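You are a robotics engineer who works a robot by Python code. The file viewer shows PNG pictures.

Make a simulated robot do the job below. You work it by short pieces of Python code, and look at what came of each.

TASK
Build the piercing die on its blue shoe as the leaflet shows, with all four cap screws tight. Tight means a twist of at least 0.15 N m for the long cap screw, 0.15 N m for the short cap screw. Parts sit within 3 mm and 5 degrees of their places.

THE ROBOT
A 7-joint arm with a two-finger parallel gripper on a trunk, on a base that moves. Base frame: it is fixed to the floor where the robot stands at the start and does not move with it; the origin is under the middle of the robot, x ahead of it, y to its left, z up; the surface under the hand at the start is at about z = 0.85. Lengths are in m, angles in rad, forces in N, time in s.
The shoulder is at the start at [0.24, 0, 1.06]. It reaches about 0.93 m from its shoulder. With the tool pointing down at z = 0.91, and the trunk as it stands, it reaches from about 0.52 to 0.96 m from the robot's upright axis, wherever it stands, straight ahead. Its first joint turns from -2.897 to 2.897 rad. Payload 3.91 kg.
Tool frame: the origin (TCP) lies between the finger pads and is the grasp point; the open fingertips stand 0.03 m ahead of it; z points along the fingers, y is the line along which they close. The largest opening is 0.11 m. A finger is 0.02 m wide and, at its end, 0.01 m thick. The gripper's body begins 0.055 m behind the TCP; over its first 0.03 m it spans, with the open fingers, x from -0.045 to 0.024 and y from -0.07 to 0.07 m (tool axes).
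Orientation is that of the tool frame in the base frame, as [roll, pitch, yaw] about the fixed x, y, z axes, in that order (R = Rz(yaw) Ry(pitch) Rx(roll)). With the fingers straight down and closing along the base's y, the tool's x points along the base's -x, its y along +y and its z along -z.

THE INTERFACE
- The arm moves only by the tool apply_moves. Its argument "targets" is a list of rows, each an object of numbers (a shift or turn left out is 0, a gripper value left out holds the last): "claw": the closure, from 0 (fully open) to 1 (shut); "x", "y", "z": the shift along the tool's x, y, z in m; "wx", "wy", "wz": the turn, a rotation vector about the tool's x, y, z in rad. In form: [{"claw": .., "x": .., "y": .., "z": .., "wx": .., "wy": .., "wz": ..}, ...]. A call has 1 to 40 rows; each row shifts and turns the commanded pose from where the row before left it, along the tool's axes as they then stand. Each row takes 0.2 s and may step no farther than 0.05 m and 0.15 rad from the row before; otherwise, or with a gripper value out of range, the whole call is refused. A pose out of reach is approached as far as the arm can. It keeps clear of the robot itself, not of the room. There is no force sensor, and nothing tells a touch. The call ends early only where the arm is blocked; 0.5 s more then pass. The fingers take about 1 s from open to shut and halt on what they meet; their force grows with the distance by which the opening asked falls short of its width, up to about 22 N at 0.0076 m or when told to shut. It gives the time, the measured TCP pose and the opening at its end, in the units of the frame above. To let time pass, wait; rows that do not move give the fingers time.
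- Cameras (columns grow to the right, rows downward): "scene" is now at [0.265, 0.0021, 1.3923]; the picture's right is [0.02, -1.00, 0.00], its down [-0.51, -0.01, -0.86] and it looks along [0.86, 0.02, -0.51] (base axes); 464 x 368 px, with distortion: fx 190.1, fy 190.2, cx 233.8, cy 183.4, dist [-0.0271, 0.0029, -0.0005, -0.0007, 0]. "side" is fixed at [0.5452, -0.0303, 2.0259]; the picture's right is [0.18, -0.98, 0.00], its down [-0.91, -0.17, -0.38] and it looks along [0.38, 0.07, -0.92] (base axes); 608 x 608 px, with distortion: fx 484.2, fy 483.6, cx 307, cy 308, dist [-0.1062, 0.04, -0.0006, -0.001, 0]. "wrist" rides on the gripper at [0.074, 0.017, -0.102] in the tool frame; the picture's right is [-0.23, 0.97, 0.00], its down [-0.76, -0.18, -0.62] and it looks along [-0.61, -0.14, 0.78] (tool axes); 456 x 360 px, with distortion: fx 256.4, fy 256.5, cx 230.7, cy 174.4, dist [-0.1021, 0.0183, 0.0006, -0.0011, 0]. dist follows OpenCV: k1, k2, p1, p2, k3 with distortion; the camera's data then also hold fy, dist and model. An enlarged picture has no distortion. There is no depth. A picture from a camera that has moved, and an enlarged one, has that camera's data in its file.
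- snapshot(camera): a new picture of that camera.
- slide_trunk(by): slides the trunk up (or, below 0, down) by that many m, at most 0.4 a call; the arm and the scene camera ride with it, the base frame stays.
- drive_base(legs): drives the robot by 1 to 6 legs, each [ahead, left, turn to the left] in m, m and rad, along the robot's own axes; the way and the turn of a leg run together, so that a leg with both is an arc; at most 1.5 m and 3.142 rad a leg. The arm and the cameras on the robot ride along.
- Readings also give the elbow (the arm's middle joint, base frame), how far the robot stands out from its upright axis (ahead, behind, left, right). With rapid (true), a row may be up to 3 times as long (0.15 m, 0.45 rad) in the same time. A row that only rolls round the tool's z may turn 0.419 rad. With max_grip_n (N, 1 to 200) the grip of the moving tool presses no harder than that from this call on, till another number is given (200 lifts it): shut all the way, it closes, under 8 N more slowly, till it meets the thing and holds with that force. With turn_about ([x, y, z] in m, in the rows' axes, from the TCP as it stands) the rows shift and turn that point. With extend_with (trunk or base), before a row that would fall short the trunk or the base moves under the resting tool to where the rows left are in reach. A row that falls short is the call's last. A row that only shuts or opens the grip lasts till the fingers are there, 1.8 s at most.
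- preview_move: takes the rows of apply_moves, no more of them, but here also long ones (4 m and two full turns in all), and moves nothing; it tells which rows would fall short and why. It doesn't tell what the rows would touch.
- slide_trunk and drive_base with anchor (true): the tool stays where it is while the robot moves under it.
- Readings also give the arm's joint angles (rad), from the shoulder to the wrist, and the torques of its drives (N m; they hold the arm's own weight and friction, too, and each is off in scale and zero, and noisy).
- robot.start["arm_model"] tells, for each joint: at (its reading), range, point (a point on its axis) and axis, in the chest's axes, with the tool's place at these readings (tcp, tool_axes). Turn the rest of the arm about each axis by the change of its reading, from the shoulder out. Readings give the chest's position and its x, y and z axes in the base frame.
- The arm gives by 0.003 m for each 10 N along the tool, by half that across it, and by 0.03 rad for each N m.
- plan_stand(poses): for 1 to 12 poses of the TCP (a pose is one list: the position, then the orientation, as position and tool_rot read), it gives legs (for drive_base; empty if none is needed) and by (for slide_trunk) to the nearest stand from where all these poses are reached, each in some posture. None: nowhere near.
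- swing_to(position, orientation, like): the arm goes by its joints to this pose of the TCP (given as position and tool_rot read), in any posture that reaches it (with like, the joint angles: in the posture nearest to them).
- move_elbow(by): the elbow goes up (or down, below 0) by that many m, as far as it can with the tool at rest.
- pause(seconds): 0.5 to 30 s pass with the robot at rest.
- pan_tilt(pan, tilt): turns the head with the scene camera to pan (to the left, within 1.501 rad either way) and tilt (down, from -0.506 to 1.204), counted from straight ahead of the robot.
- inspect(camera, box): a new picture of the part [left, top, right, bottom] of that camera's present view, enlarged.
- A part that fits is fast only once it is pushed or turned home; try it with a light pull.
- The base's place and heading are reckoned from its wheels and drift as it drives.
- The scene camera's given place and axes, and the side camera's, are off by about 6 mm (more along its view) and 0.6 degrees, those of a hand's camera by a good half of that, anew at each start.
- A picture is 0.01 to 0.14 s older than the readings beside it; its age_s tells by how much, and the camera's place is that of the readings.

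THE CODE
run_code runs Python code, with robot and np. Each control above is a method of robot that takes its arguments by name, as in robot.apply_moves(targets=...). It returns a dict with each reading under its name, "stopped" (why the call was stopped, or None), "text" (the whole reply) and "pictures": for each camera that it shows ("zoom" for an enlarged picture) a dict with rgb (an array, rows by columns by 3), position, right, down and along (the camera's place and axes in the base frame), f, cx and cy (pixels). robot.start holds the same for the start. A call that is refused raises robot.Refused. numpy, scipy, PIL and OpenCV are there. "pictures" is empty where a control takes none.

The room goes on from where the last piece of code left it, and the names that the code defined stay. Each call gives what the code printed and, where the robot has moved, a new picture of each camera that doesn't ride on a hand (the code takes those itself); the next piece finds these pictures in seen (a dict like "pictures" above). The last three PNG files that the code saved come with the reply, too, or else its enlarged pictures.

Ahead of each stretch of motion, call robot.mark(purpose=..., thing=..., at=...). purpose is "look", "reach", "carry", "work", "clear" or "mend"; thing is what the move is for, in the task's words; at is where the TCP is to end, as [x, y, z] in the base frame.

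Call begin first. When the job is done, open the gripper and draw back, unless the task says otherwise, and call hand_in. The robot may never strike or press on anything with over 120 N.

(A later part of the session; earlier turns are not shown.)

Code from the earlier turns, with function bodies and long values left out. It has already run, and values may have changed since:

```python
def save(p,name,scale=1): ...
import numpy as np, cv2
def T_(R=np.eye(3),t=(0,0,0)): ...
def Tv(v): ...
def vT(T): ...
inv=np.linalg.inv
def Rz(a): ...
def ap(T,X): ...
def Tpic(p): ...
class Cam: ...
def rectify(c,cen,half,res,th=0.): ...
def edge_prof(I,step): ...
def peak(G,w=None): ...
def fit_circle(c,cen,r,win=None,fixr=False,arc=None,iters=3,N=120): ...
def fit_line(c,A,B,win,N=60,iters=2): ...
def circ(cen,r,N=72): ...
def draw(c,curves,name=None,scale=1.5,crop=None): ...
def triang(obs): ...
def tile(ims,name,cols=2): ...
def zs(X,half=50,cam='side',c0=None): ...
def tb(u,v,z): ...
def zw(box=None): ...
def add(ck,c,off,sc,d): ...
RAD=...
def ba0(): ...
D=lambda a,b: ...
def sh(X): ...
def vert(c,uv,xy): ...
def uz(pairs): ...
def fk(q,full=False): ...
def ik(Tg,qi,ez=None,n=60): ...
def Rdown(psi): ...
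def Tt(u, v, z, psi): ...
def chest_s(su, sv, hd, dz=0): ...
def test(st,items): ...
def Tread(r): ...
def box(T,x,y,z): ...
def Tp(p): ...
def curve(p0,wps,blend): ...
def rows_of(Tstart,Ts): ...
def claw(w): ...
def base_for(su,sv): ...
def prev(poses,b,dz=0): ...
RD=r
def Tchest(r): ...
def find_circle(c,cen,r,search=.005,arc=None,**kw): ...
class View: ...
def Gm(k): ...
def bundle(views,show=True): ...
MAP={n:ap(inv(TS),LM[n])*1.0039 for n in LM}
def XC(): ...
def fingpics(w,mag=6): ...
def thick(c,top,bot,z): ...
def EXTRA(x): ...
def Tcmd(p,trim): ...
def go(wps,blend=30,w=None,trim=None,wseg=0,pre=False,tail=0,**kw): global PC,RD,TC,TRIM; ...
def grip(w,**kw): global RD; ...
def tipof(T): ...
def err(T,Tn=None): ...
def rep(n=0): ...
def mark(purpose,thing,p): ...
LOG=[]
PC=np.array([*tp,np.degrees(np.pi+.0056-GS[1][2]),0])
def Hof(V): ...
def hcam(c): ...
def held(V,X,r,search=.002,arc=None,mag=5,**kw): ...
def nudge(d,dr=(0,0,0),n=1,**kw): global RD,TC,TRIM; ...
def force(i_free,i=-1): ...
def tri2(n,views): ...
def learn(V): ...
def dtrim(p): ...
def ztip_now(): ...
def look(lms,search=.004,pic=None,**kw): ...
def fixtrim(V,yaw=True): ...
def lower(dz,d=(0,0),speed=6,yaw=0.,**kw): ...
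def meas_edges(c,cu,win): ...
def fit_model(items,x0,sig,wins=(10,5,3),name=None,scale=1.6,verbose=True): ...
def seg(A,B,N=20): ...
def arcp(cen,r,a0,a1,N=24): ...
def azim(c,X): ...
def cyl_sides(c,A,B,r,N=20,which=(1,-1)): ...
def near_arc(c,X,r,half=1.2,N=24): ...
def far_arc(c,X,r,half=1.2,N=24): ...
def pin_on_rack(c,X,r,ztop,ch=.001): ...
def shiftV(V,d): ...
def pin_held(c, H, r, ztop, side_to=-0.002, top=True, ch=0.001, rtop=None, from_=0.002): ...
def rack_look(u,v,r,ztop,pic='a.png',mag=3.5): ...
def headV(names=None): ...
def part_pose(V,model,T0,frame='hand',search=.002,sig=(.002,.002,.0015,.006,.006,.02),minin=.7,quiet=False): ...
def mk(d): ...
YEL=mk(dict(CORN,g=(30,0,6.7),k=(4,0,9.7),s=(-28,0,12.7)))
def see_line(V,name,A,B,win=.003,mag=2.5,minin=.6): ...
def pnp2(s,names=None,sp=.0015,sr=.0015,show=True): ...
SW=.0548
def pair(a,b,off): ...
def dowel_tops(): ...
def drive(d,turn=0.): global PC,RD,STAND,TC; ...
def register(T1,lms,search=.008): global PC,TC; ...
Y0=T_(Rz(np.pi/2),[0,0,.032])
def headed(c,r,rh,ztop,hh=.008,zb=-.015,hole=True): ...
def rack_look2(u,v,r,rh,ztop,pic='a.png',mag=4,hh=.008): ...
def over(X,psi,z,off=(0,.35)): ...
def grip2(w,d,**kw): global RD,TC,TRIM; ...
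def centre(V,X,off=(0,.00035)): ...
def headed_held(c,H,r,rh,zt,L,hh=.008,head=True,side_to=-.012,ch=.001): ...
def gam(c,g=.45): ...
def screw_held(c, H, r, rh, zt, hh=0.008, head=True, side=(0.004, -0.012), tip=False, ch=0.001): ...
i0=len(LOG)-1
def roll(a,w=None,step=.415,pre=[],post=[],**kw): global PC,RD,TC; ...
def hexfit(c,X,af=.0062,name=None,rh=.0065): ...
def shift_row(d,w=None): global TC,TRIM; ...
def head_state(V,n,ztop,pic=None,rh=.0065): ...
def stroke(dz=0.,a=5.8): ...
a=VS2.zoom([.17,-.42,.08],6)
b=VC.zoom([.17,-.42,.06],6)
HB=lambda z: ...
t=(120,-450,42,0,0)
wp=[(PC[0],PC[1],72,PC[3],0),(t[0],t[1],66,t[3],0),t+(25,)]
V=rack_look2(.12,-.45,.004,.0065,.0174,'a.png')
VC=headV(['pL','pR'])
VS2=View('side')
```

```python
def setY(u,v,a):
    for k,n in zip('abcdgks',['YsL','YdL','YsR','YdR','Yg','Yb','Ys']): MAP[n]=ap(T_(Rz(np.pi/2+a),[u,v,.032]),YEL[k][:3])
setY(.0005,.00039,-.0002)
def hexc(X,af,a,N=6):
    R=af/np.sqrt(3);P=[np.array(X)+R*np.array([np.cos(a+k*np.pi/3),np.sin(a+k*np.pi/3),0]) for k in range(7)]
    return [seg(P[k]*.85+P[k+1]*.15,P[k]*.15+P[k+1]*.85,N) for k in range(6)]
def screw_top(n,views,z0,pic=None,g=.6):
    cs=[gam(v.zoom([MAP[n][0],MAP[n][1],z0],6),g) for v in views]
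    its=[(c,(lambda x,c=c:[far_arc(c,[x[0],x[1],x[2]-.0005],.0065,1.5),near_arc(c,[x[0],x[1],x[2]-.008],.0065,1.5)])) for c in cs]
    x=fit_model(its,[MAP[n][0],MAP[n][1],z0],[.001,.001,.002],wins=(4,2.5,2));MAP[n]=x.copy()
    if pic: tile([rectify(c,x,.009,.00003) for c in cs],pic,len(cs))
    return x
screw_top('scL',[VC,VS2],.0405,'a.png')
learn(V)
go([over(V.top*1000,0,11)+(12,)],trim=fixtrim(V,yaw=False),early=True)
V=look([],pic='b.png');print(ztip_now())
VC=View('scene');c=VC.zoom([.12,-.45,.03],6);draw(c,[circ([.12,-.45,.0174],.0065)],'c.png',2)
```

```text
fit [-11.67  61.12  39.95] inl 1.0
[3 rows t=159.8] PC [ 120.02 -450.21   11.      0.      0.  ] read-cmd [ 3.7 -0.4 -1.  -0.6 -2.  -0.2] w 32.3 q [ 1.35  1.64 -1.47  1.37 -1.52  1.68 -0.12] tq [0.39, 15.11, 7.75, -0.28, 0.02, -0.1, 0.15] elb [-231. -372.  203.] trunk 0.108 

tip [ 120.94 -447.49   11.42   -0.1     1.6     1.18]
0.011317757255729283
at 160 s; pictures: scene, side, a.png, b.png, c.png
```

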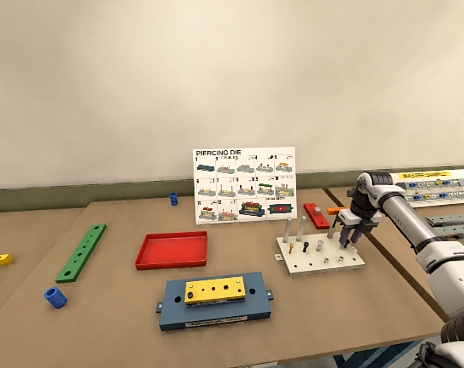

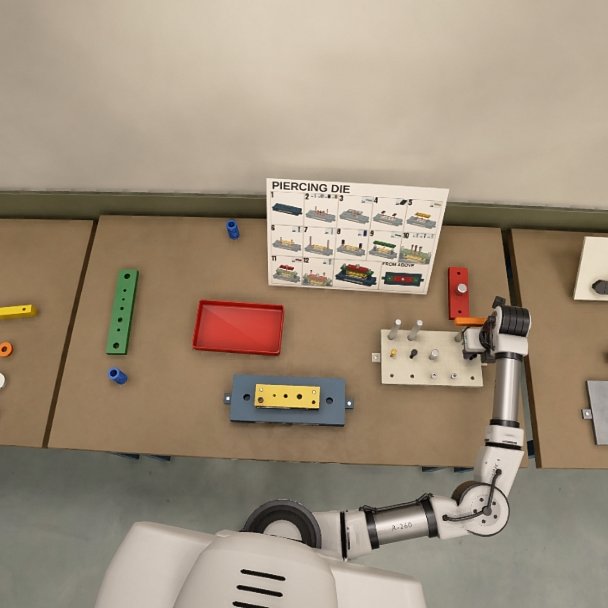

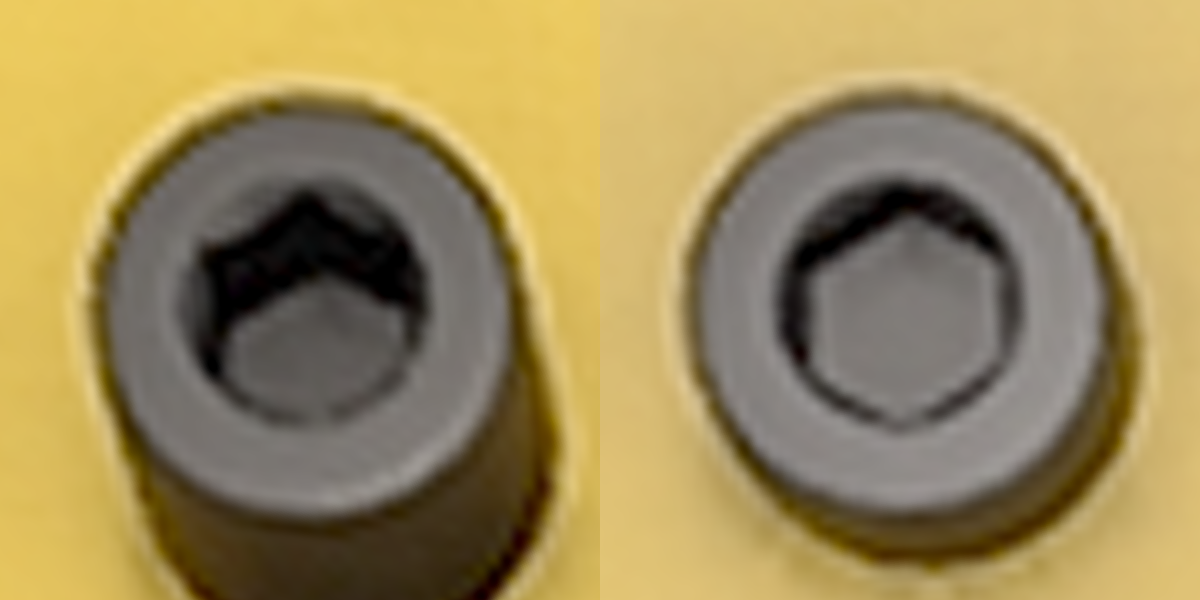

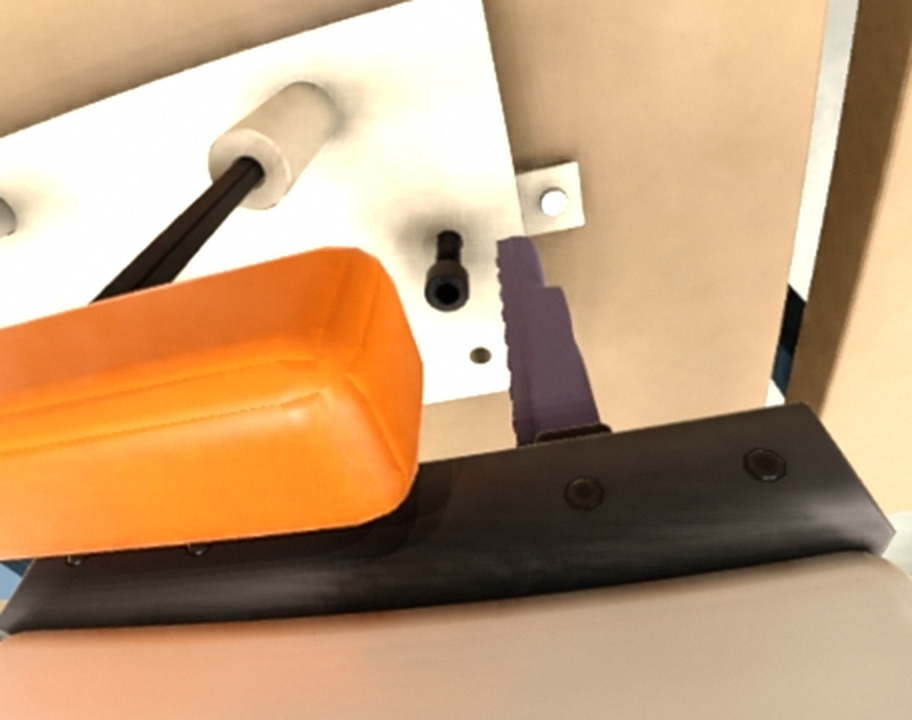

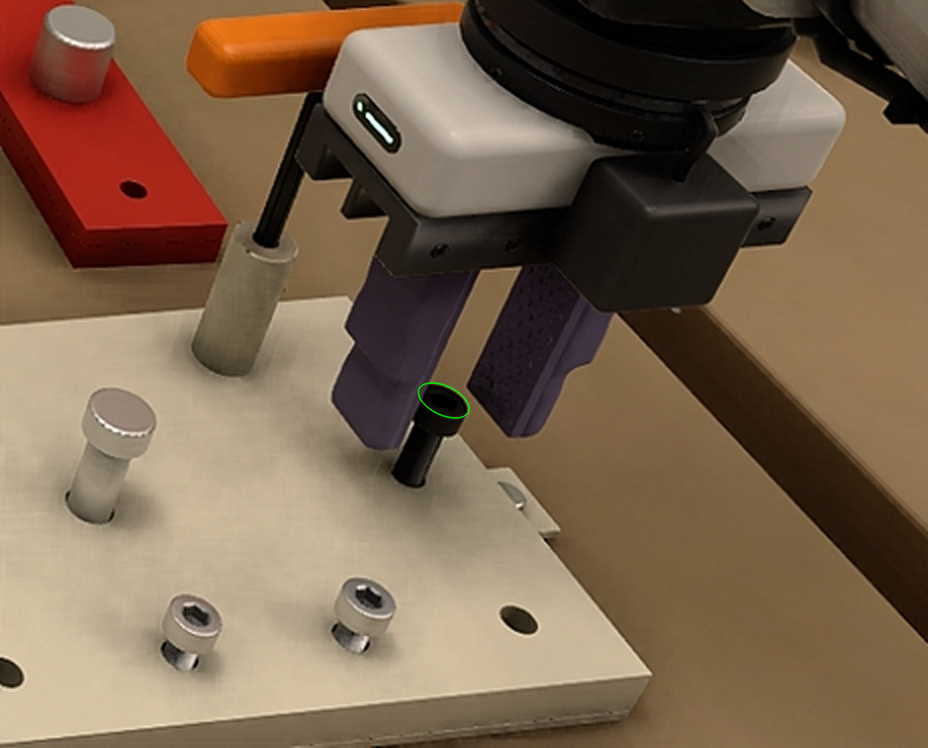

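```python
V=rack_look2(.12,-.45,.004,.0065,.0174,None);zt=.0174-np.mean([V.tool()[2,3]-.03,ztip_now()])
keyV=V; keyZ=V.zoom([.17,-.42,.05],3)
grip2(0,centre(V,V.top))
if abs(RD['gripper_width']-.012)<.003:
    mark('carry','second long cap screw',(-12,-61,42,220,0))
    g=PC.copy();t=over((-11.7,-60.8),220,81)
    wp=[(g[0],g[1],36,g[3],0,15),(g[0],g[1],88,g[3],0),(t[0],t[1],100,220,0),t+(20,)]
    print(go(wp,blend=[1,25,14],pre=True))
    go(wp,blend=[1,25,14],trim=dtrim((-12,61,81,245,0)))
    V=look(['Yg','Yb','Ys','pR'],pic='b.png',minin=.75);see_line(V,'front',(-SW,-.125,0),(-SW,-.07,0),.003);V.pnp();H=Hof(V)
    c6=V.zoom(ap(H,[0,0,-.02]),5);VC=headV(['pL','pR','Yg','Yb']);c2=VC.zoom(ap(H,[0,0,-.03]),6)
    x=fit_model([(gam(c6),screw_held(c6,H,.004,.0065,zt,side=(.006,-.012))),(gam(c2),screw_held(c2,H,.004,.0065,zt,head=False,side=(.004,-.03)))],[0,.0003,zt-.048,0,0],[.001,.0005,.0001,.0004,.0002],wins=(8,4,2.5),name='a.png',scale=1.7)
    print(ap(H,x[:3])*1000,MAP['YsR']*1000)
```

```text
tip [ 120.94 -447.49   11.42   -0.1     1.6     1.18]
fit [ 120.7  -447.77   -0.07    0.02   -0.07] inl 0.92
tip [ 120.24 -449.72   11.42   -0.1     1.6     1.18]
top in hand [-0.3043 -0.2591  5.9112]
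[2 rows t=160.7] PC [ 120.02 -450.21   11.      0.      0.  ] read-cmd [ 3.6  0.2 -0.1 -0.6 -2.   0.8] w 12.3 q [ 1.35  1.64 -1.47  1.36 -1.52  1.68 -0.12] tq [0.01, 15.52, 7.82, -0.39, 0.07, -0.02, 0.08] elb [-231. -372.  203.] trunk 0.108 
(37, 'every row is in reach')
[37 rows t=168.5] PC [-11.92 -60.53  81.   220.     0.  ] read-cmd [ 3.  -0.1 -2.   1.1 -0.4 -0.7] w 12.3 q [ 1.26  1.72 -1.14  2.43 -1.15  1.73 -2.74] tq [0.0, 9.21, 5.87, -2.48, 0.06, 0.01, 0.04] elb [-203. -362.  243.] trunk 0.108 
Yg: d=[0.84 0.2 ] D=6.62 in=1.00 | Yb: d=[0.88 0.33] D=9.60 in=1.00 | Ys FAIL (np.float64(0.57), np.float64(12.6)) | pR: d=[1.22 0.69] D=16.55 in=0.94 | 
pnp 3 0 shift [-1.27 -0.71  0.67] rot [ 0.3 -0.2  2.2] res 0.25
tip [ -12.54  -60.41   79.91 -140.12    3.33    0.03]
front [0.02 0.  ] [ 0.12 -0.  ] 1.0 | pnp 3 1 shift [-1.28 -0.7   0.7 ] rot [ 0.4 -0.3  2.2] res 0.37
pnp 4 0 shift [-0.07  0.06  0.07] rot [-0.1  0.1  0.1] res 0.09
fit [ -0.22   0.43 -41.97   0.06  -0.1 ] inl 0.93
[-11.9663 -60.5987  37.9648] [-11.5122 -60.6076  32.    ]
at 169 s; pictures: scene, side, b.png, a.png
```

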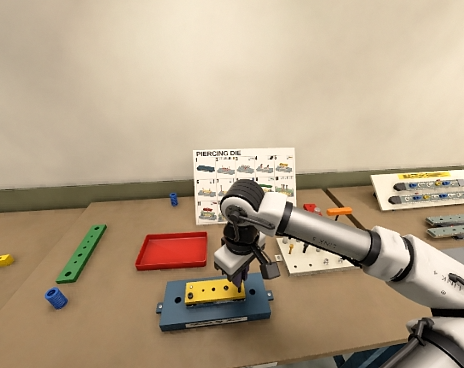

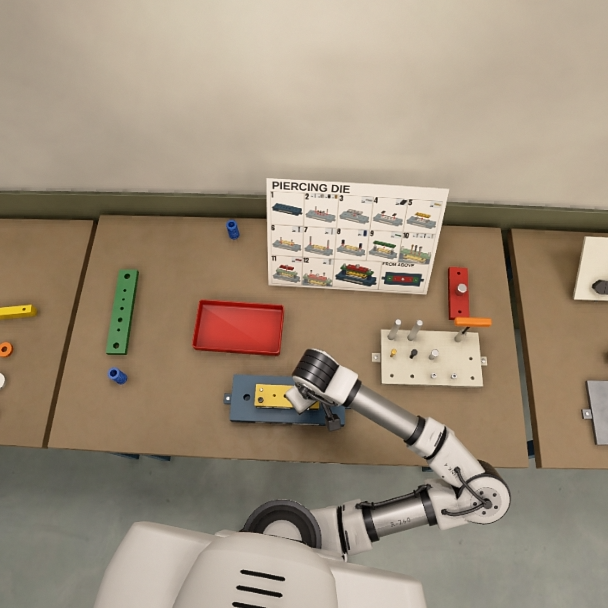

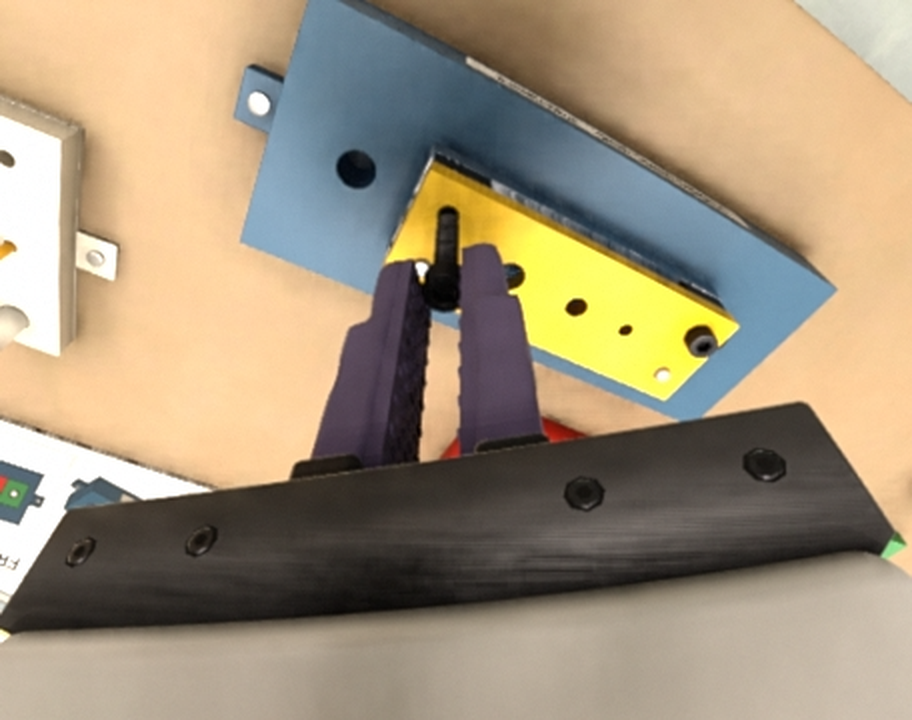

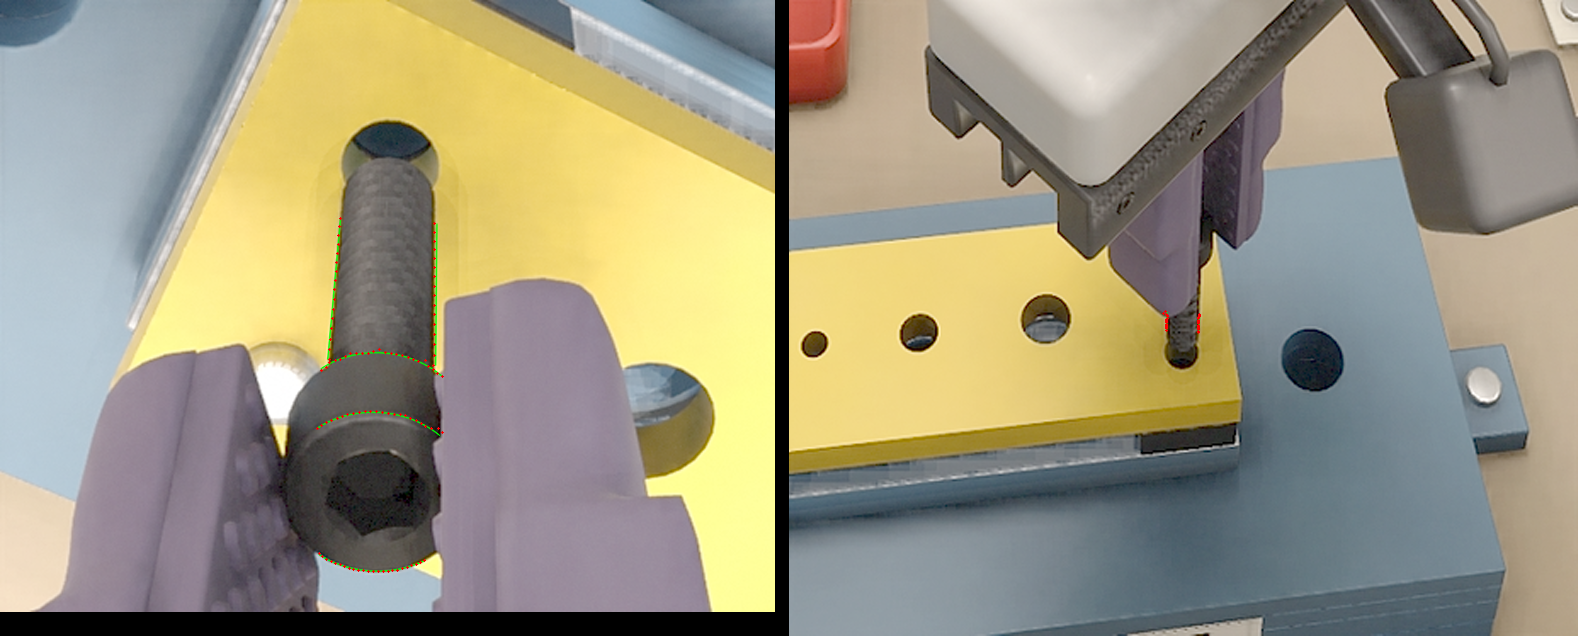

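```python
learn(V);xs=x.copy();P=ap(H,x[:3]);i0=len(LOG)-1
mark('work','second long cap screw',(-12,-61,38,220,0))
lower(P[2]*1000-17,(-.0119-P[0],-.0608-P[1]),speed=7);F=force(i0);print(F)
V=look(['Yg','Yb','pR'],quiet=True,minin=.8);P=ap(Hof(V),xs[:3]);print('screw tip',P*1000)
if F[2]<5:
    lower(P[2]*1000+3.1+2.3,(-.0119-P[0],-.0609-P[1]),speed=6);F=force(i0);print(F)
    V=look(['Yg','Yb','pR'],quiet=True,minin=.8);P=ap(Hof(V),xs[:3]);print('screw tip',P*1000)
    if P[2]<-.0023:
        roll(5.8 if RD['joint angles'][6]<-2.74 else 5.7);print(force(i0))
        V=look(['Yg','Yb','Ys','pR'],quiet=True,minin=.8,pic='b.png');print('screw tip',ap(Hof(V),xs[:3])*1000)
        MAP['scR']=np.array([-.0118,-.0609,.04]);x=head_state(V,'scR',.0436,'a.png')
```

```text
[4 rows t=169.6] PC [-11.92 -60.53  60.04 220.     0.  ] read-cmd [ 2.6 -1.9 -1.8 -0.6 -1.8 -3.7] w 12.3 q [ 1.26  1.69 -1.2   2.46 -1.2   1.71 -2.74] tq [0.27, 9.29, 5.93, -1.88, 0.02, -0.05, 0.1] elb [-206. -363.  231.] trunk 0.108 
[ 0.82 -0.48  0.91  0.07  0.19  0.05]
pnp 3 0 shift [-1.59 -0.91 -0.62] rot [ 0.4 -0.   1.6] res 0.31
tip [ -12.4   -61.5    59.81 -140.18    2.97    0.37]
screw tip [-11.8308 -61.6777  17.8413]
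[4 rows t=170.7] PC [-11.92 -60.53  36.79 220.     0.  ] read-cmd [ 4.4 -2.3  1.2  1.4 -4.1 -2.7] w 12.3 q [ 1.27  1.66 -1.25  2.48 -1.27  1.69 -2.74] tq [-0.19, 8.38, 3.86, -0.62, 0.73, -0.1, 0.04] elb [-202. -363.  222.] trunk 0.108 
[ 2.78 -1.79  6.89  0.02  0.08 -0.  ]
pnp 3 0 shift [-0.93 -0.41 -0.52] rot [ 0.3 -0.3  1.1] res 0.14
tip [ -12.43  -60.9    39.14 -140.26    5.44   -0.95]
screw tip [-11.7541 -61.1342  -2.8289]
[15 rows t=174.0] PC [ -11.92  -60.53   36.79 -106.59    0.  ] read-cmd [ 2.9 -2.6 -1.5 -5.1 -3.3  2.1] w 12.3 q [ 1.34  1.92 -1.33  2.48 -1.18  1.43  2.87] tq [-0.4, 7.95, 4.27, -1.46, 0.75, 0.35, 0.13] elb [-231. -347.  307.] trunk 0.108 
[ 2.13 -0.14  3.73 -0.07 -0.18  0.09]
pnp 1 0 shift [-1.33 -1.69 -0.88] rot [0.3 0.  0.1] res 0.03
tip [ -12.08  -61.02   36.42 -106.39    9.11   -2.47]
screw tip [-11.2239 -61.0323  -5.5446]
fit [-11.79 -60.89  43.13] inl 0.86
at 174 s; pictures: scene, side, b.png, a.png
```

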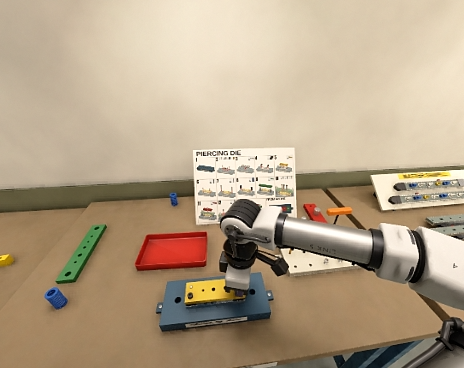

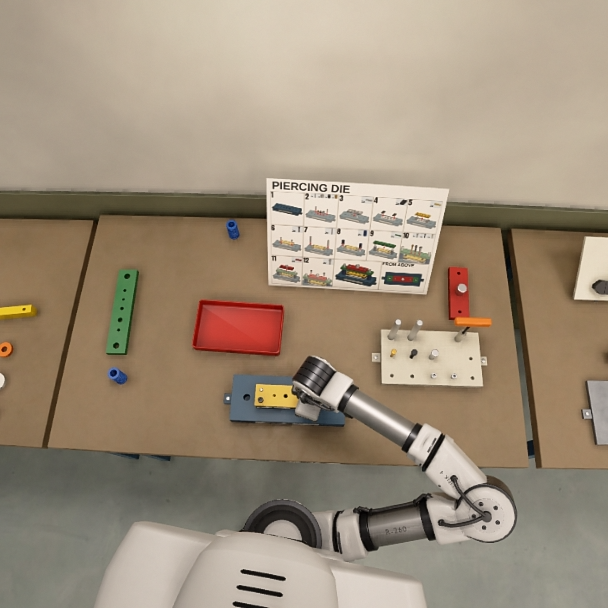

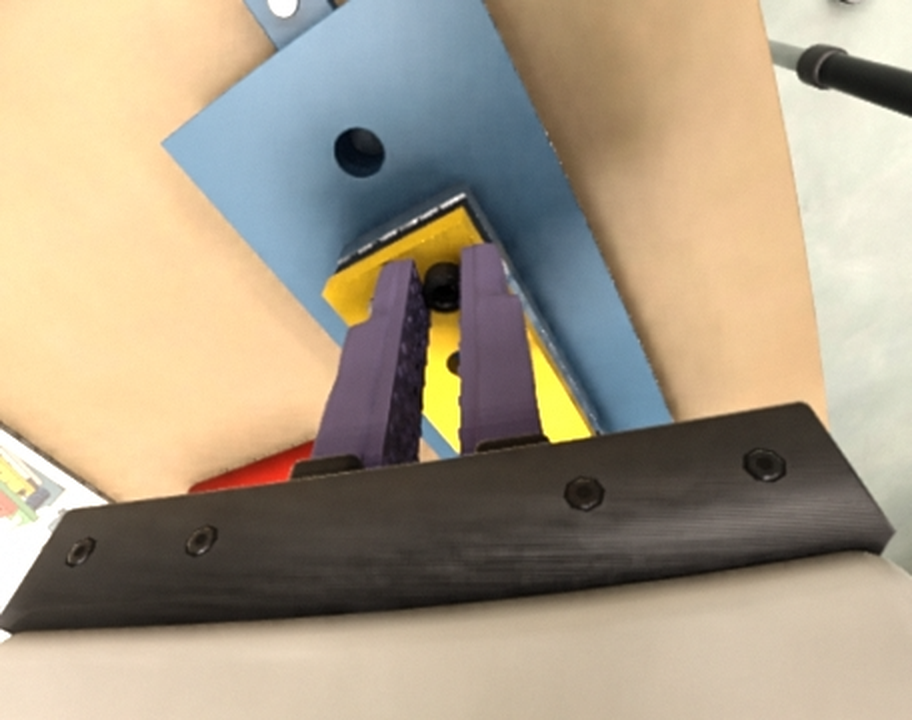

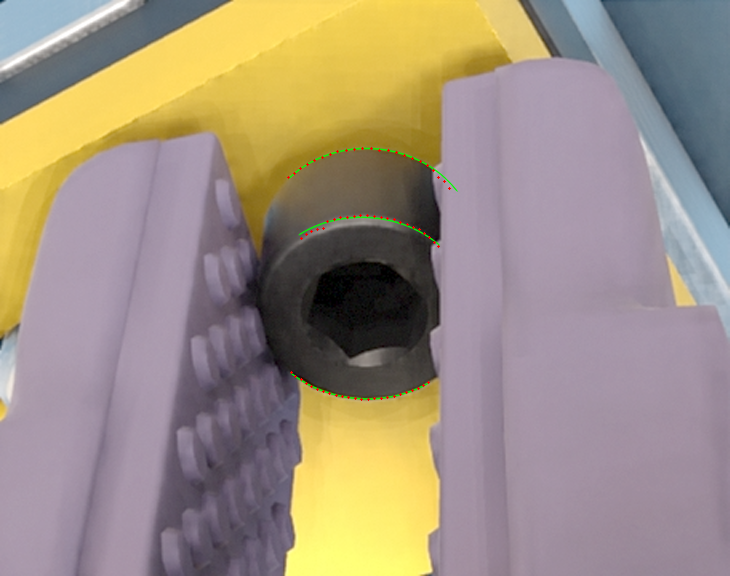

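```python
for k in range(3):
    stroke(dz=.0014 if k==0 else 0,a=5.75)
    V=look(['pR'],quiet=True,minin=.8);see_line(V,'back',(SW,-.13,0),(SW,-.09,0),.003);see_line(V,'right',(-.04,-.1347,0),(.04,-.1347,0),.003);V.pnp();x=head_state(V,'scR',.0432-.00115*(k+1),'a.png')
    if RD['stopped'] or abs(RD['joint torques'][6])>.3: break
```

```text
[15 rows t=178.3] PC [-11.92 -60.53  36.79 222.86   0.  ] read-cmd [ 2.7 -2.1 -2.6  2.5 -1.8  4.3] w 20.3 q [ 1.24  1.58 -1.23  2.48 -1.29  1.77 -2.77] tq [-0.39, 9.1, 5.44, -1.41, 0.1, 0.05, 0.05] elb [-196. -365.  191.] trunk 0.108 
[15 rows t=182.9] PC [ -11.92  -60.53   36.79 -106.59    0.  ] read-cmd [ 3.4 -2.3 -2.8 -3.   0.3  2.1] w 11.5 q [ 1.35  1.95 -1.34  2.48 -1.16  1.41  2.86] tq [0.49, 8.86, 7.41, -3.16, 0.09, 0.11, -0.01] elb [-232. -349.  315.] trunk 0.108 
pnp 1 0 shift [-0.34 -0.06 -0.12] rot [0. 0. 0.] res 0.01
tip [ -11.98  -61.01   35.75 -106.39   -0.34   -2.01]
back [-0.22 -0.  ] [-0.2  0. ] 1.0 | right [-0.    0.17] [0.   0.16] 0.87 | pnp 1 2 shift [-0.56 -0.18  0.56] rot [ 0.1  0.1 -0. ] res 0.11
fit [-11.92 -60.94  42.68] inl 0.85
[15 rows t=187.5] PC [-11.92 -60.53  36.79 222.86   0.  ] read-cmd [ 2.6 -1.3 -2.  -6.8 -0.9  3.3] w 19.5 q [ 1.24  1.59 -1.24  2.48 -1.29  1.76 -2.77] tq [0.22, 9.16, 5.61, -1.45, 0.04, -0.04, 0.13] elb [-196. -367.  198.] trunk 0.108 
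[15 rows t=191.6] PC [ -11.92  -60.53   36.79 -106.59    0.  ] read-cmd [ 3.  -2.8 -2.9 -6.3 -7.1 -7.9] w 12.3 q [ 1.36  1.98 -1.35  2.49 -1.16  1.38  2.86] tq [-0.2, 8.39, 6.05, -1.99, 0.74, 0.3, 0.1] elb [-236. -342.  326.] trunk 0.108 
pnp 1 0 shift [-1.25 -1.22 -0.72] rot [0.3 0.1 0.1] res 0.02
tip [ -12.24  -61.34   35.9  -106.93   10.39   -4.59]
back [-0.14 -0.  ] [-0.09  0.  ] 1.0 | right [-0.    0.18] [-0.    0.07] 0.88 | pnp 1 2 shift [-1.35 -1.35 -0.24] rot [ 0.4  0.7 -0.4] res 0.28
fit [-12.   -60.93  41.42] inl 0.88
[15 rows t=195.7] PC [-11.92 -60.53  36.79 222.86   0.  ] read-cmd [ 3.  -0.9 -2.7  0.2 -1.1  1.3] w 20.4 q [ 1.25  1.62 -1.24  2.48 -1.28  1.73 -2.78] tq [-0.58, 9.69, 5.5, -1.91, 0.06, 0.0, 0.12] elb [-201. -365.  207.] trunk 0.108 
[15 rows t=199.9] PC [ -11.92  -60.53   36.79 -106.59    0.  ] read-cmd [ 3.6 -1.2 -3.8 -1.6 -5.4 -4.9] w 11.8 q [ 1.35  1.94 -1.34  2.48 -1.17  1.41  2.87] tq [0.47, 8.82, 5.82, -1.86, 0.68, 0.23, 0.15] elb [-231. -344.  312.] trunk 0.108 
pnp 1 0 shift [-1.6  -0.01 -0.54] rot [0.2 0.2 0.1] res 0.02
tip [ -12.22  -61.06   36.   -106.85    7.59   -2.61]
back [0.06 0.  ] [0.09 0.  ] 1.0 | right [-0.   0.1] [ 0.   -0.03] 0.87 | pnp 1 2 shift [-1.51 -0.09 -0.52] rot [ 0.3  1.1 -0.2] res 0.4
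fit [-11.93 -60.89  40.25] inl 0.83
at 200 s; pictures: scene, side, a.png
```

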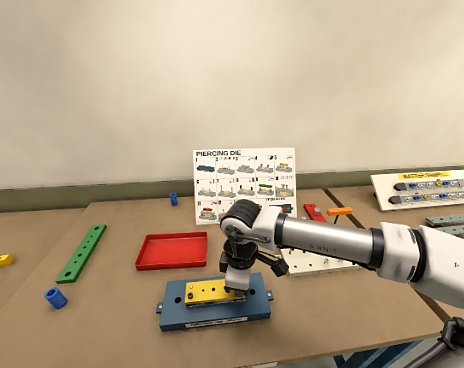

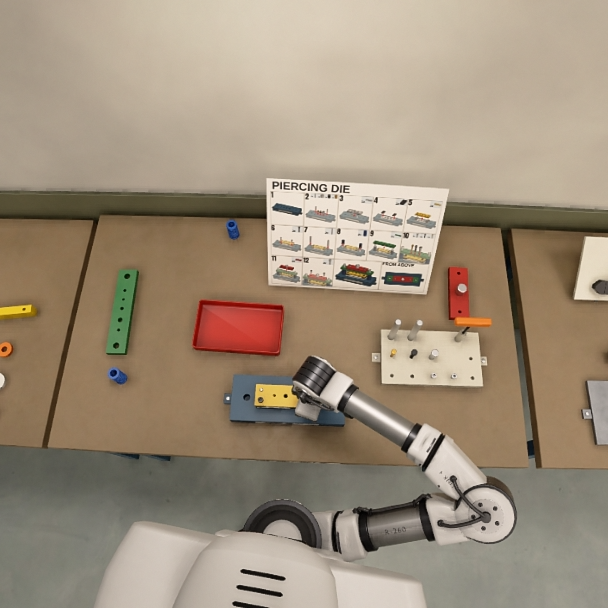

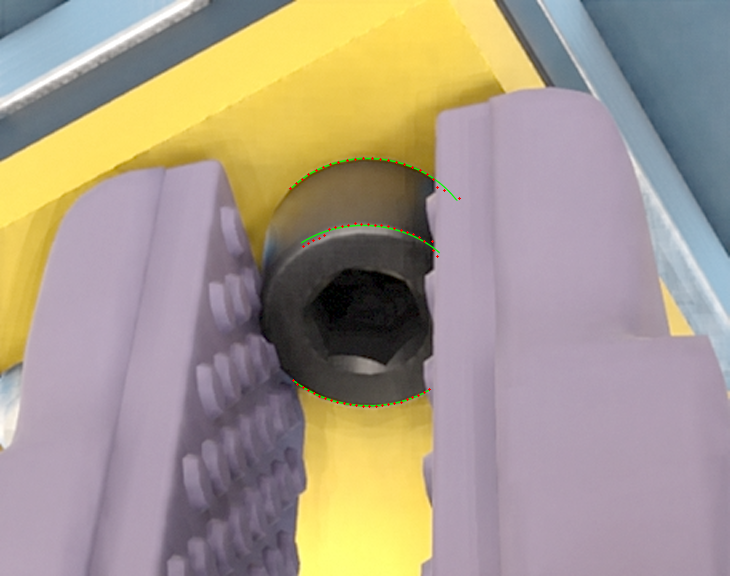

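```python
mark('clear','second long cap screw',(-12,-61,75,-106,0));grip(26)
t=(170,-420,132,-90,0)
wp=[(PC[0],PC[1],120,PC[3],0),(t[0],t[1],155,t[3],0),t+(25,)]
pv=go(wp,blend=[60,18],pre=True);print(pv)
if 'every' in pv[1]:
    mark('reach','hex key',(170,-420,99,-90,0))
    go(wp,blend=[60,18],trim=dtrim((120,-450,42,0,0)),w=40,wseg=1)
    V=look([],pic='a.png')
g=gam(keyZ,.45);cur=[]
for k in range(6):
    p=np.array([.17,-.42,0])+.0035*np.array([np.cos(k*np.pi/3),np.sin(k*np.pi/3),0])
    if np.cos(k*np.pi/3-azim(g,p))>-.5: cur.append(np.array([p+[0,0,.04],p+[0,0,.05]]))
draw(g,cur+[circ([.17,-.42,.034],.008)],'b.png',2)
VC=headV(['pL','pR']);VS2=View('side')
for v in(VC,VS2): Yp=part_pose(v,{k:YEL[k] for k in 'gks'},Y0,frame='shoe',sig=(.002,.002,.0001,.001,.001,.02),search=.002)
def both_tops(z0,pic='c.png',names=('scL','scR')):
    ims=[]
    for n in names:
        x=screw_top(n,[VC,VS2],z0);ims+=[rectify(gam(v.cams[-1],.6),x,.008,.00004) for v in(VC,VS2)]
    tile(ims,pic,4)
both_tops(.0402)
```

```text
[1 rows t=200.6] PC [ -11.92  -60.53   36.79 -106.59    0.  ] read-cmd [ 3.5 -1.3 -2.6 -1.9 -6.3  1.1] w 25.8 q [ 1.35  1.94 -1.34  2.49 -1.17  1.42  2.87] tq [-0.21, 8.18, 5.42, -2.39, 0.07, 0.11, 0.02] elb [-233. -344.  313.] trunk 0.108 
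(14, 'every row is in reach')
[14 rows t=203.9] PC [ 170. -420.  132.  -90.    0.] read-cmd [ 3.3 -2.3  0.4 -0.  -1.6 -2.6] w 39.6 q [ 1.17  1.83 -1.42  1.14 -1.39  1.81  1.44] tq [0.35, 15.59, 6.77, -0.88, -0.02, -0.1, 0.02] elb [-171. -344.  278.] trunk 0.108 

tip [ 172.38 -420.36  132.27  -90.21    3.93    1.08]
pnp 2 0 shift [-0.01 -0.03 -0.02] rot [-0.   0.1  0.1] res 0.03
part ['g', 'k', 's'] pose [   0.55    0.32   32.      0.     -0.   1571.2 ] res 0.07
part ['g', 'k', 's'] pose [   0.63    0.39   32.     -0.      0.   1571.75] res 0.06
fit [-11.87  61.06  40.3 ] inl 1.0
fit [-11.82 -61.02  40.31] inl 1.0
at 204 s; pictures: scene, side, a.png, b.png, c.png
```

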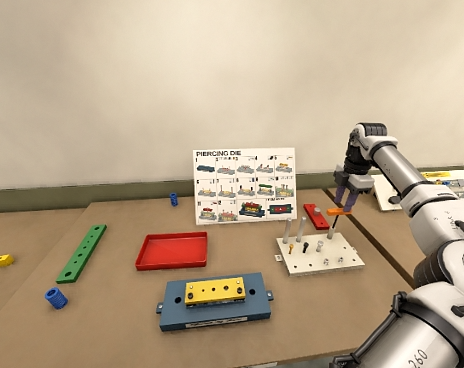

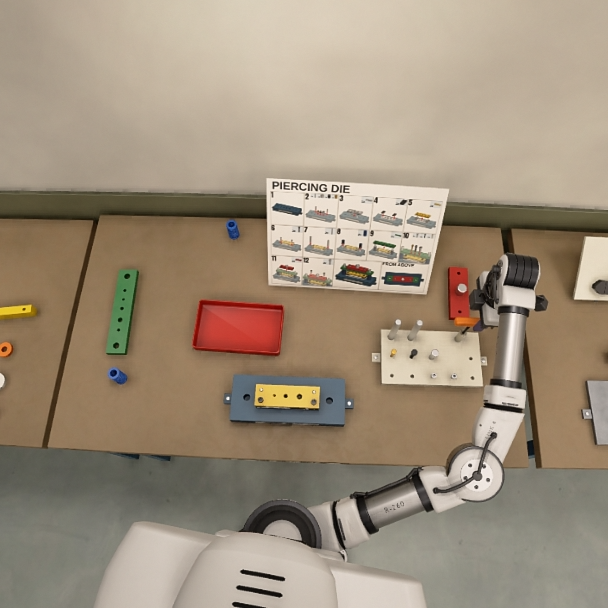

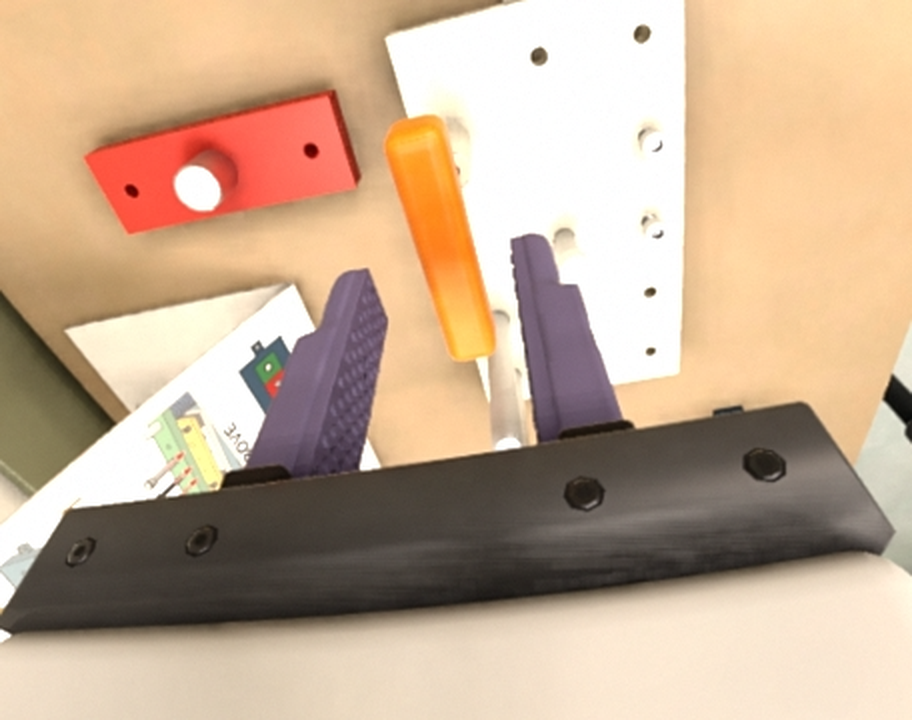

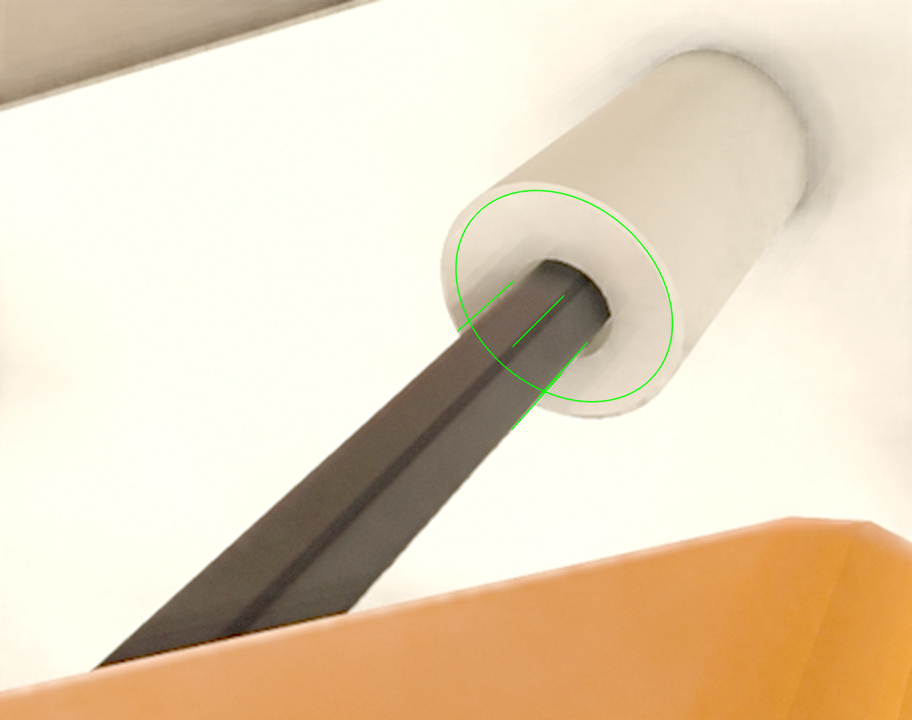

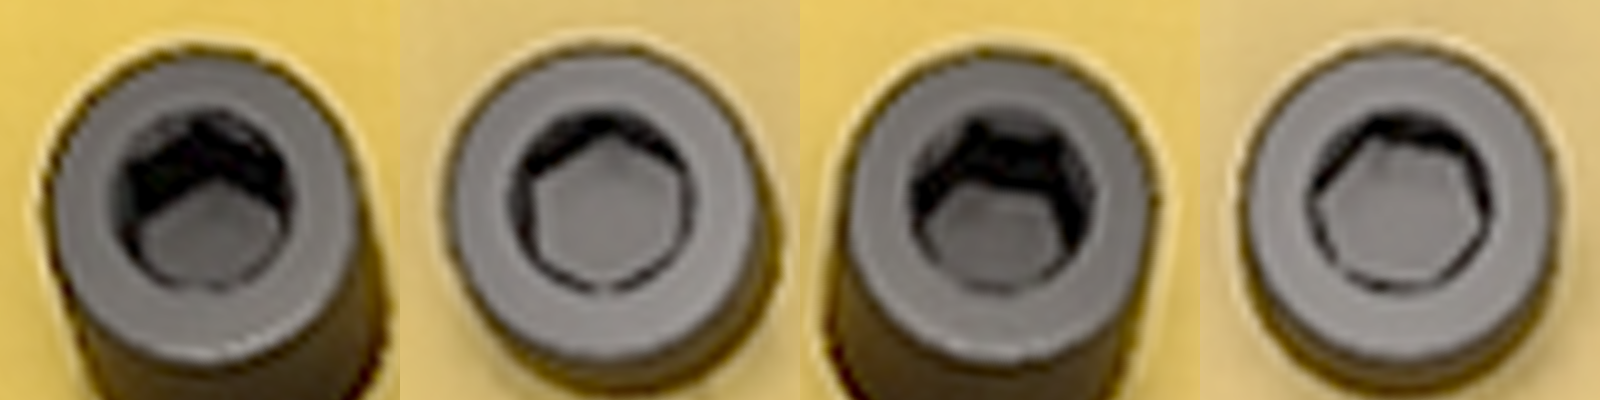

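```python
def socket_angle(n,v,depth=.0042,pic=None):
    X=MAP[n];c=gam(v.zoom(X,6),.6);best=[]
    for a in np.radians(np.arange(0,60,1.)):
        s=0
        for cu in hexc(X-[0,0,depth],.0062,a,8):
            m=cu.mean(0);nv=(m-X)*[1,1,0];nv/=np.linalg.norm(nv);s+=(c.samp(cu-nv*.0003)-c.samp(cu+nv*.0003)).mean()
        best.append(s)
    best=np.array(best);z=(best*np.exp(6j*np.radians(np.arange(60)))).sum();a=np.degrees(np.angle(z))/6%60
    print(n,'socket corner at',round(a,1),'peak',best.argmax(),'contrast',round(np.ptp(best),1));return a
SA={n:socket_angle(n,VS2) for n in('scL','scR')};[socket_angle(n,VC) for n in('scL','scR')]
for n,(u,v) in dict(k1=(70,-450),k2=(120,-450),k3=(70,-250),k4=(70,-300)).items(): MAP[n]=np.array([u,v,-15])/1000.;RAD[n]=.0044
o=VS2.see(['k1','k2','k3','k4'],.002)
for n in o: MAP[n]=o[n]['c']
V.see(['k1','k2','k3','k4','redN','redF'],.004);V.pnp();print(tipof(V.tool()))
cw=V.zoom([.17,-.42,.11],2.2);cs=VS2.zoom([.17,-.42,.11],6);ch=VC.zoom([.17,-.42,.1],6)
def rbox(c,x,hl=.04,hw=.008,hh=.008,rr=.003):
    # silhouette-ish edges of a rounded bar: returns long and end edges as seen from c
    T=T_(Rz(x[3]),x[:3]);e=ap(inv(T),c.T[:3,3]);out=[]
    for ax,(a,b) in((1,(hw,hh)),(0,(hl,hh))):
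        k=0 if ax==1 else 1;p=np.array([e[k],e[2]]);L=(hl if ax==1 else hw)-rr*1.2
        cs_=[np.array([s*(a-rr),t*(b-rr)]) for s in(-1,1) for t in(-1,1)]
        for sg in(-1,1):
            best=None
            for q in cs_:
                d=q-p;ang=np.arctan2(d[0],-d[1])+sg*np.arcsin(rr/np.linalg.norm(d))
                if best is None or sg*ang>sg*best[0]: best=(ang,q)
            ang,q=best;n=np.array([np.cos(ang),np.sin(ang)])*sg;w=q+rr*n
            A,B=([w[0],-L,w[1]],[w[0],L,w[1]]) if ax==1 else ([-L,w[0],w[1]],[L,w[0],w[1]])
            out.append(ap(T,seg(A,B,24 if ax==1 else 8)))
    return out
def handle(c): return lambda x:rbox(c,x[:4],x[4],x[5],x[6],x[7])
def handle(c):
    def fun(x):
        T=T_(Rz(x[3]),x[:3]);e=ap(inv(T),c.T[:3,3]);out=[];hl,hw,hh,rr=x[4:8]
        for k,a,L in((0,hw,hl),(1,hl,hw)):
            p=np.array([e[k],e[2]]);L=L-.0036
            for sg in(-1,1):
                best=None
                for q in[np.array([s*(a-rr),t*(hh-rr)]) for s in(-1,1) for t in(-1,1)]:
                    d=q-p;ang=np.arctan2(d[0],-d[1])+sg*np.arcsin(rr/np.linalg.norm(d))
                    if best is None or sg*ang>sg*best[0]: best=(ang,q)
                ang,q=best;w=q+rr*sg*np.array([np.cos(ang),np.sin(ang)])
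                out.append(ap(T,seg([w[0],-L,w[1]],[w[0],L,w[1]],24) if k==0 else seg([-L,w[0],w[1]],[L,w[0],w[1]],8)))
        return out
    return fun
xk=fit_model([(k,handle(k)) for k in(cw,cs,ch)],[.171,-.42,.109,0,.041,.008,.009,.0035],[.002,.002,.002,.02,.002,.002,.002,.001],wins=(10,5,2.5),name='a.png',scale=1.2)
```

```text
scL socket corner at 0.1 peak 0 contrast 31.3
scR socket corner at 17.8 peak 20 contrast 40.9
scL socket corner at 46.8 peak 42 contrast 28.7
scR socket corner at 16.6 peak 15 contrast 36.0
k1: d=[0.24 0.  ] D=9.18 in=1.00 | k2: d=[0.25 0.01] D=9.18 in=1.00 | k3: d=[0.17 0.04] D=9.17 in=1.00 | k4: d=[0.18 0.04] D=9.18 in=1.00 | 
k1: d=[2.92 1.16] D=9.13 in=1.00 | k2: d=[2.9  1.09] D=9.14 in=1.00 | k3: d=[3.31 0.93] D=8.95 in=1.00 | k4: d=[3.21 1.02] D=9.03 in=1.00 | redN: d=[2.97 0.97] D=8.84 in=1.00 | redF: d=[3.06 0.77] D=8.71 in=1.00 | 
pnp 6 0 shift [-2.51 -1.26  0.01] rot [-0.4  2.  -0.4] res 0.26
[ 169.6074 -421.4916  132.3067  -90.1222    2.7603    1.7736]
fit [ 170.13 -420.05  109.11    0.23   41.68    8.66    9.21    3.35] inl 0.83
at 204 s; pictures: a.png
```

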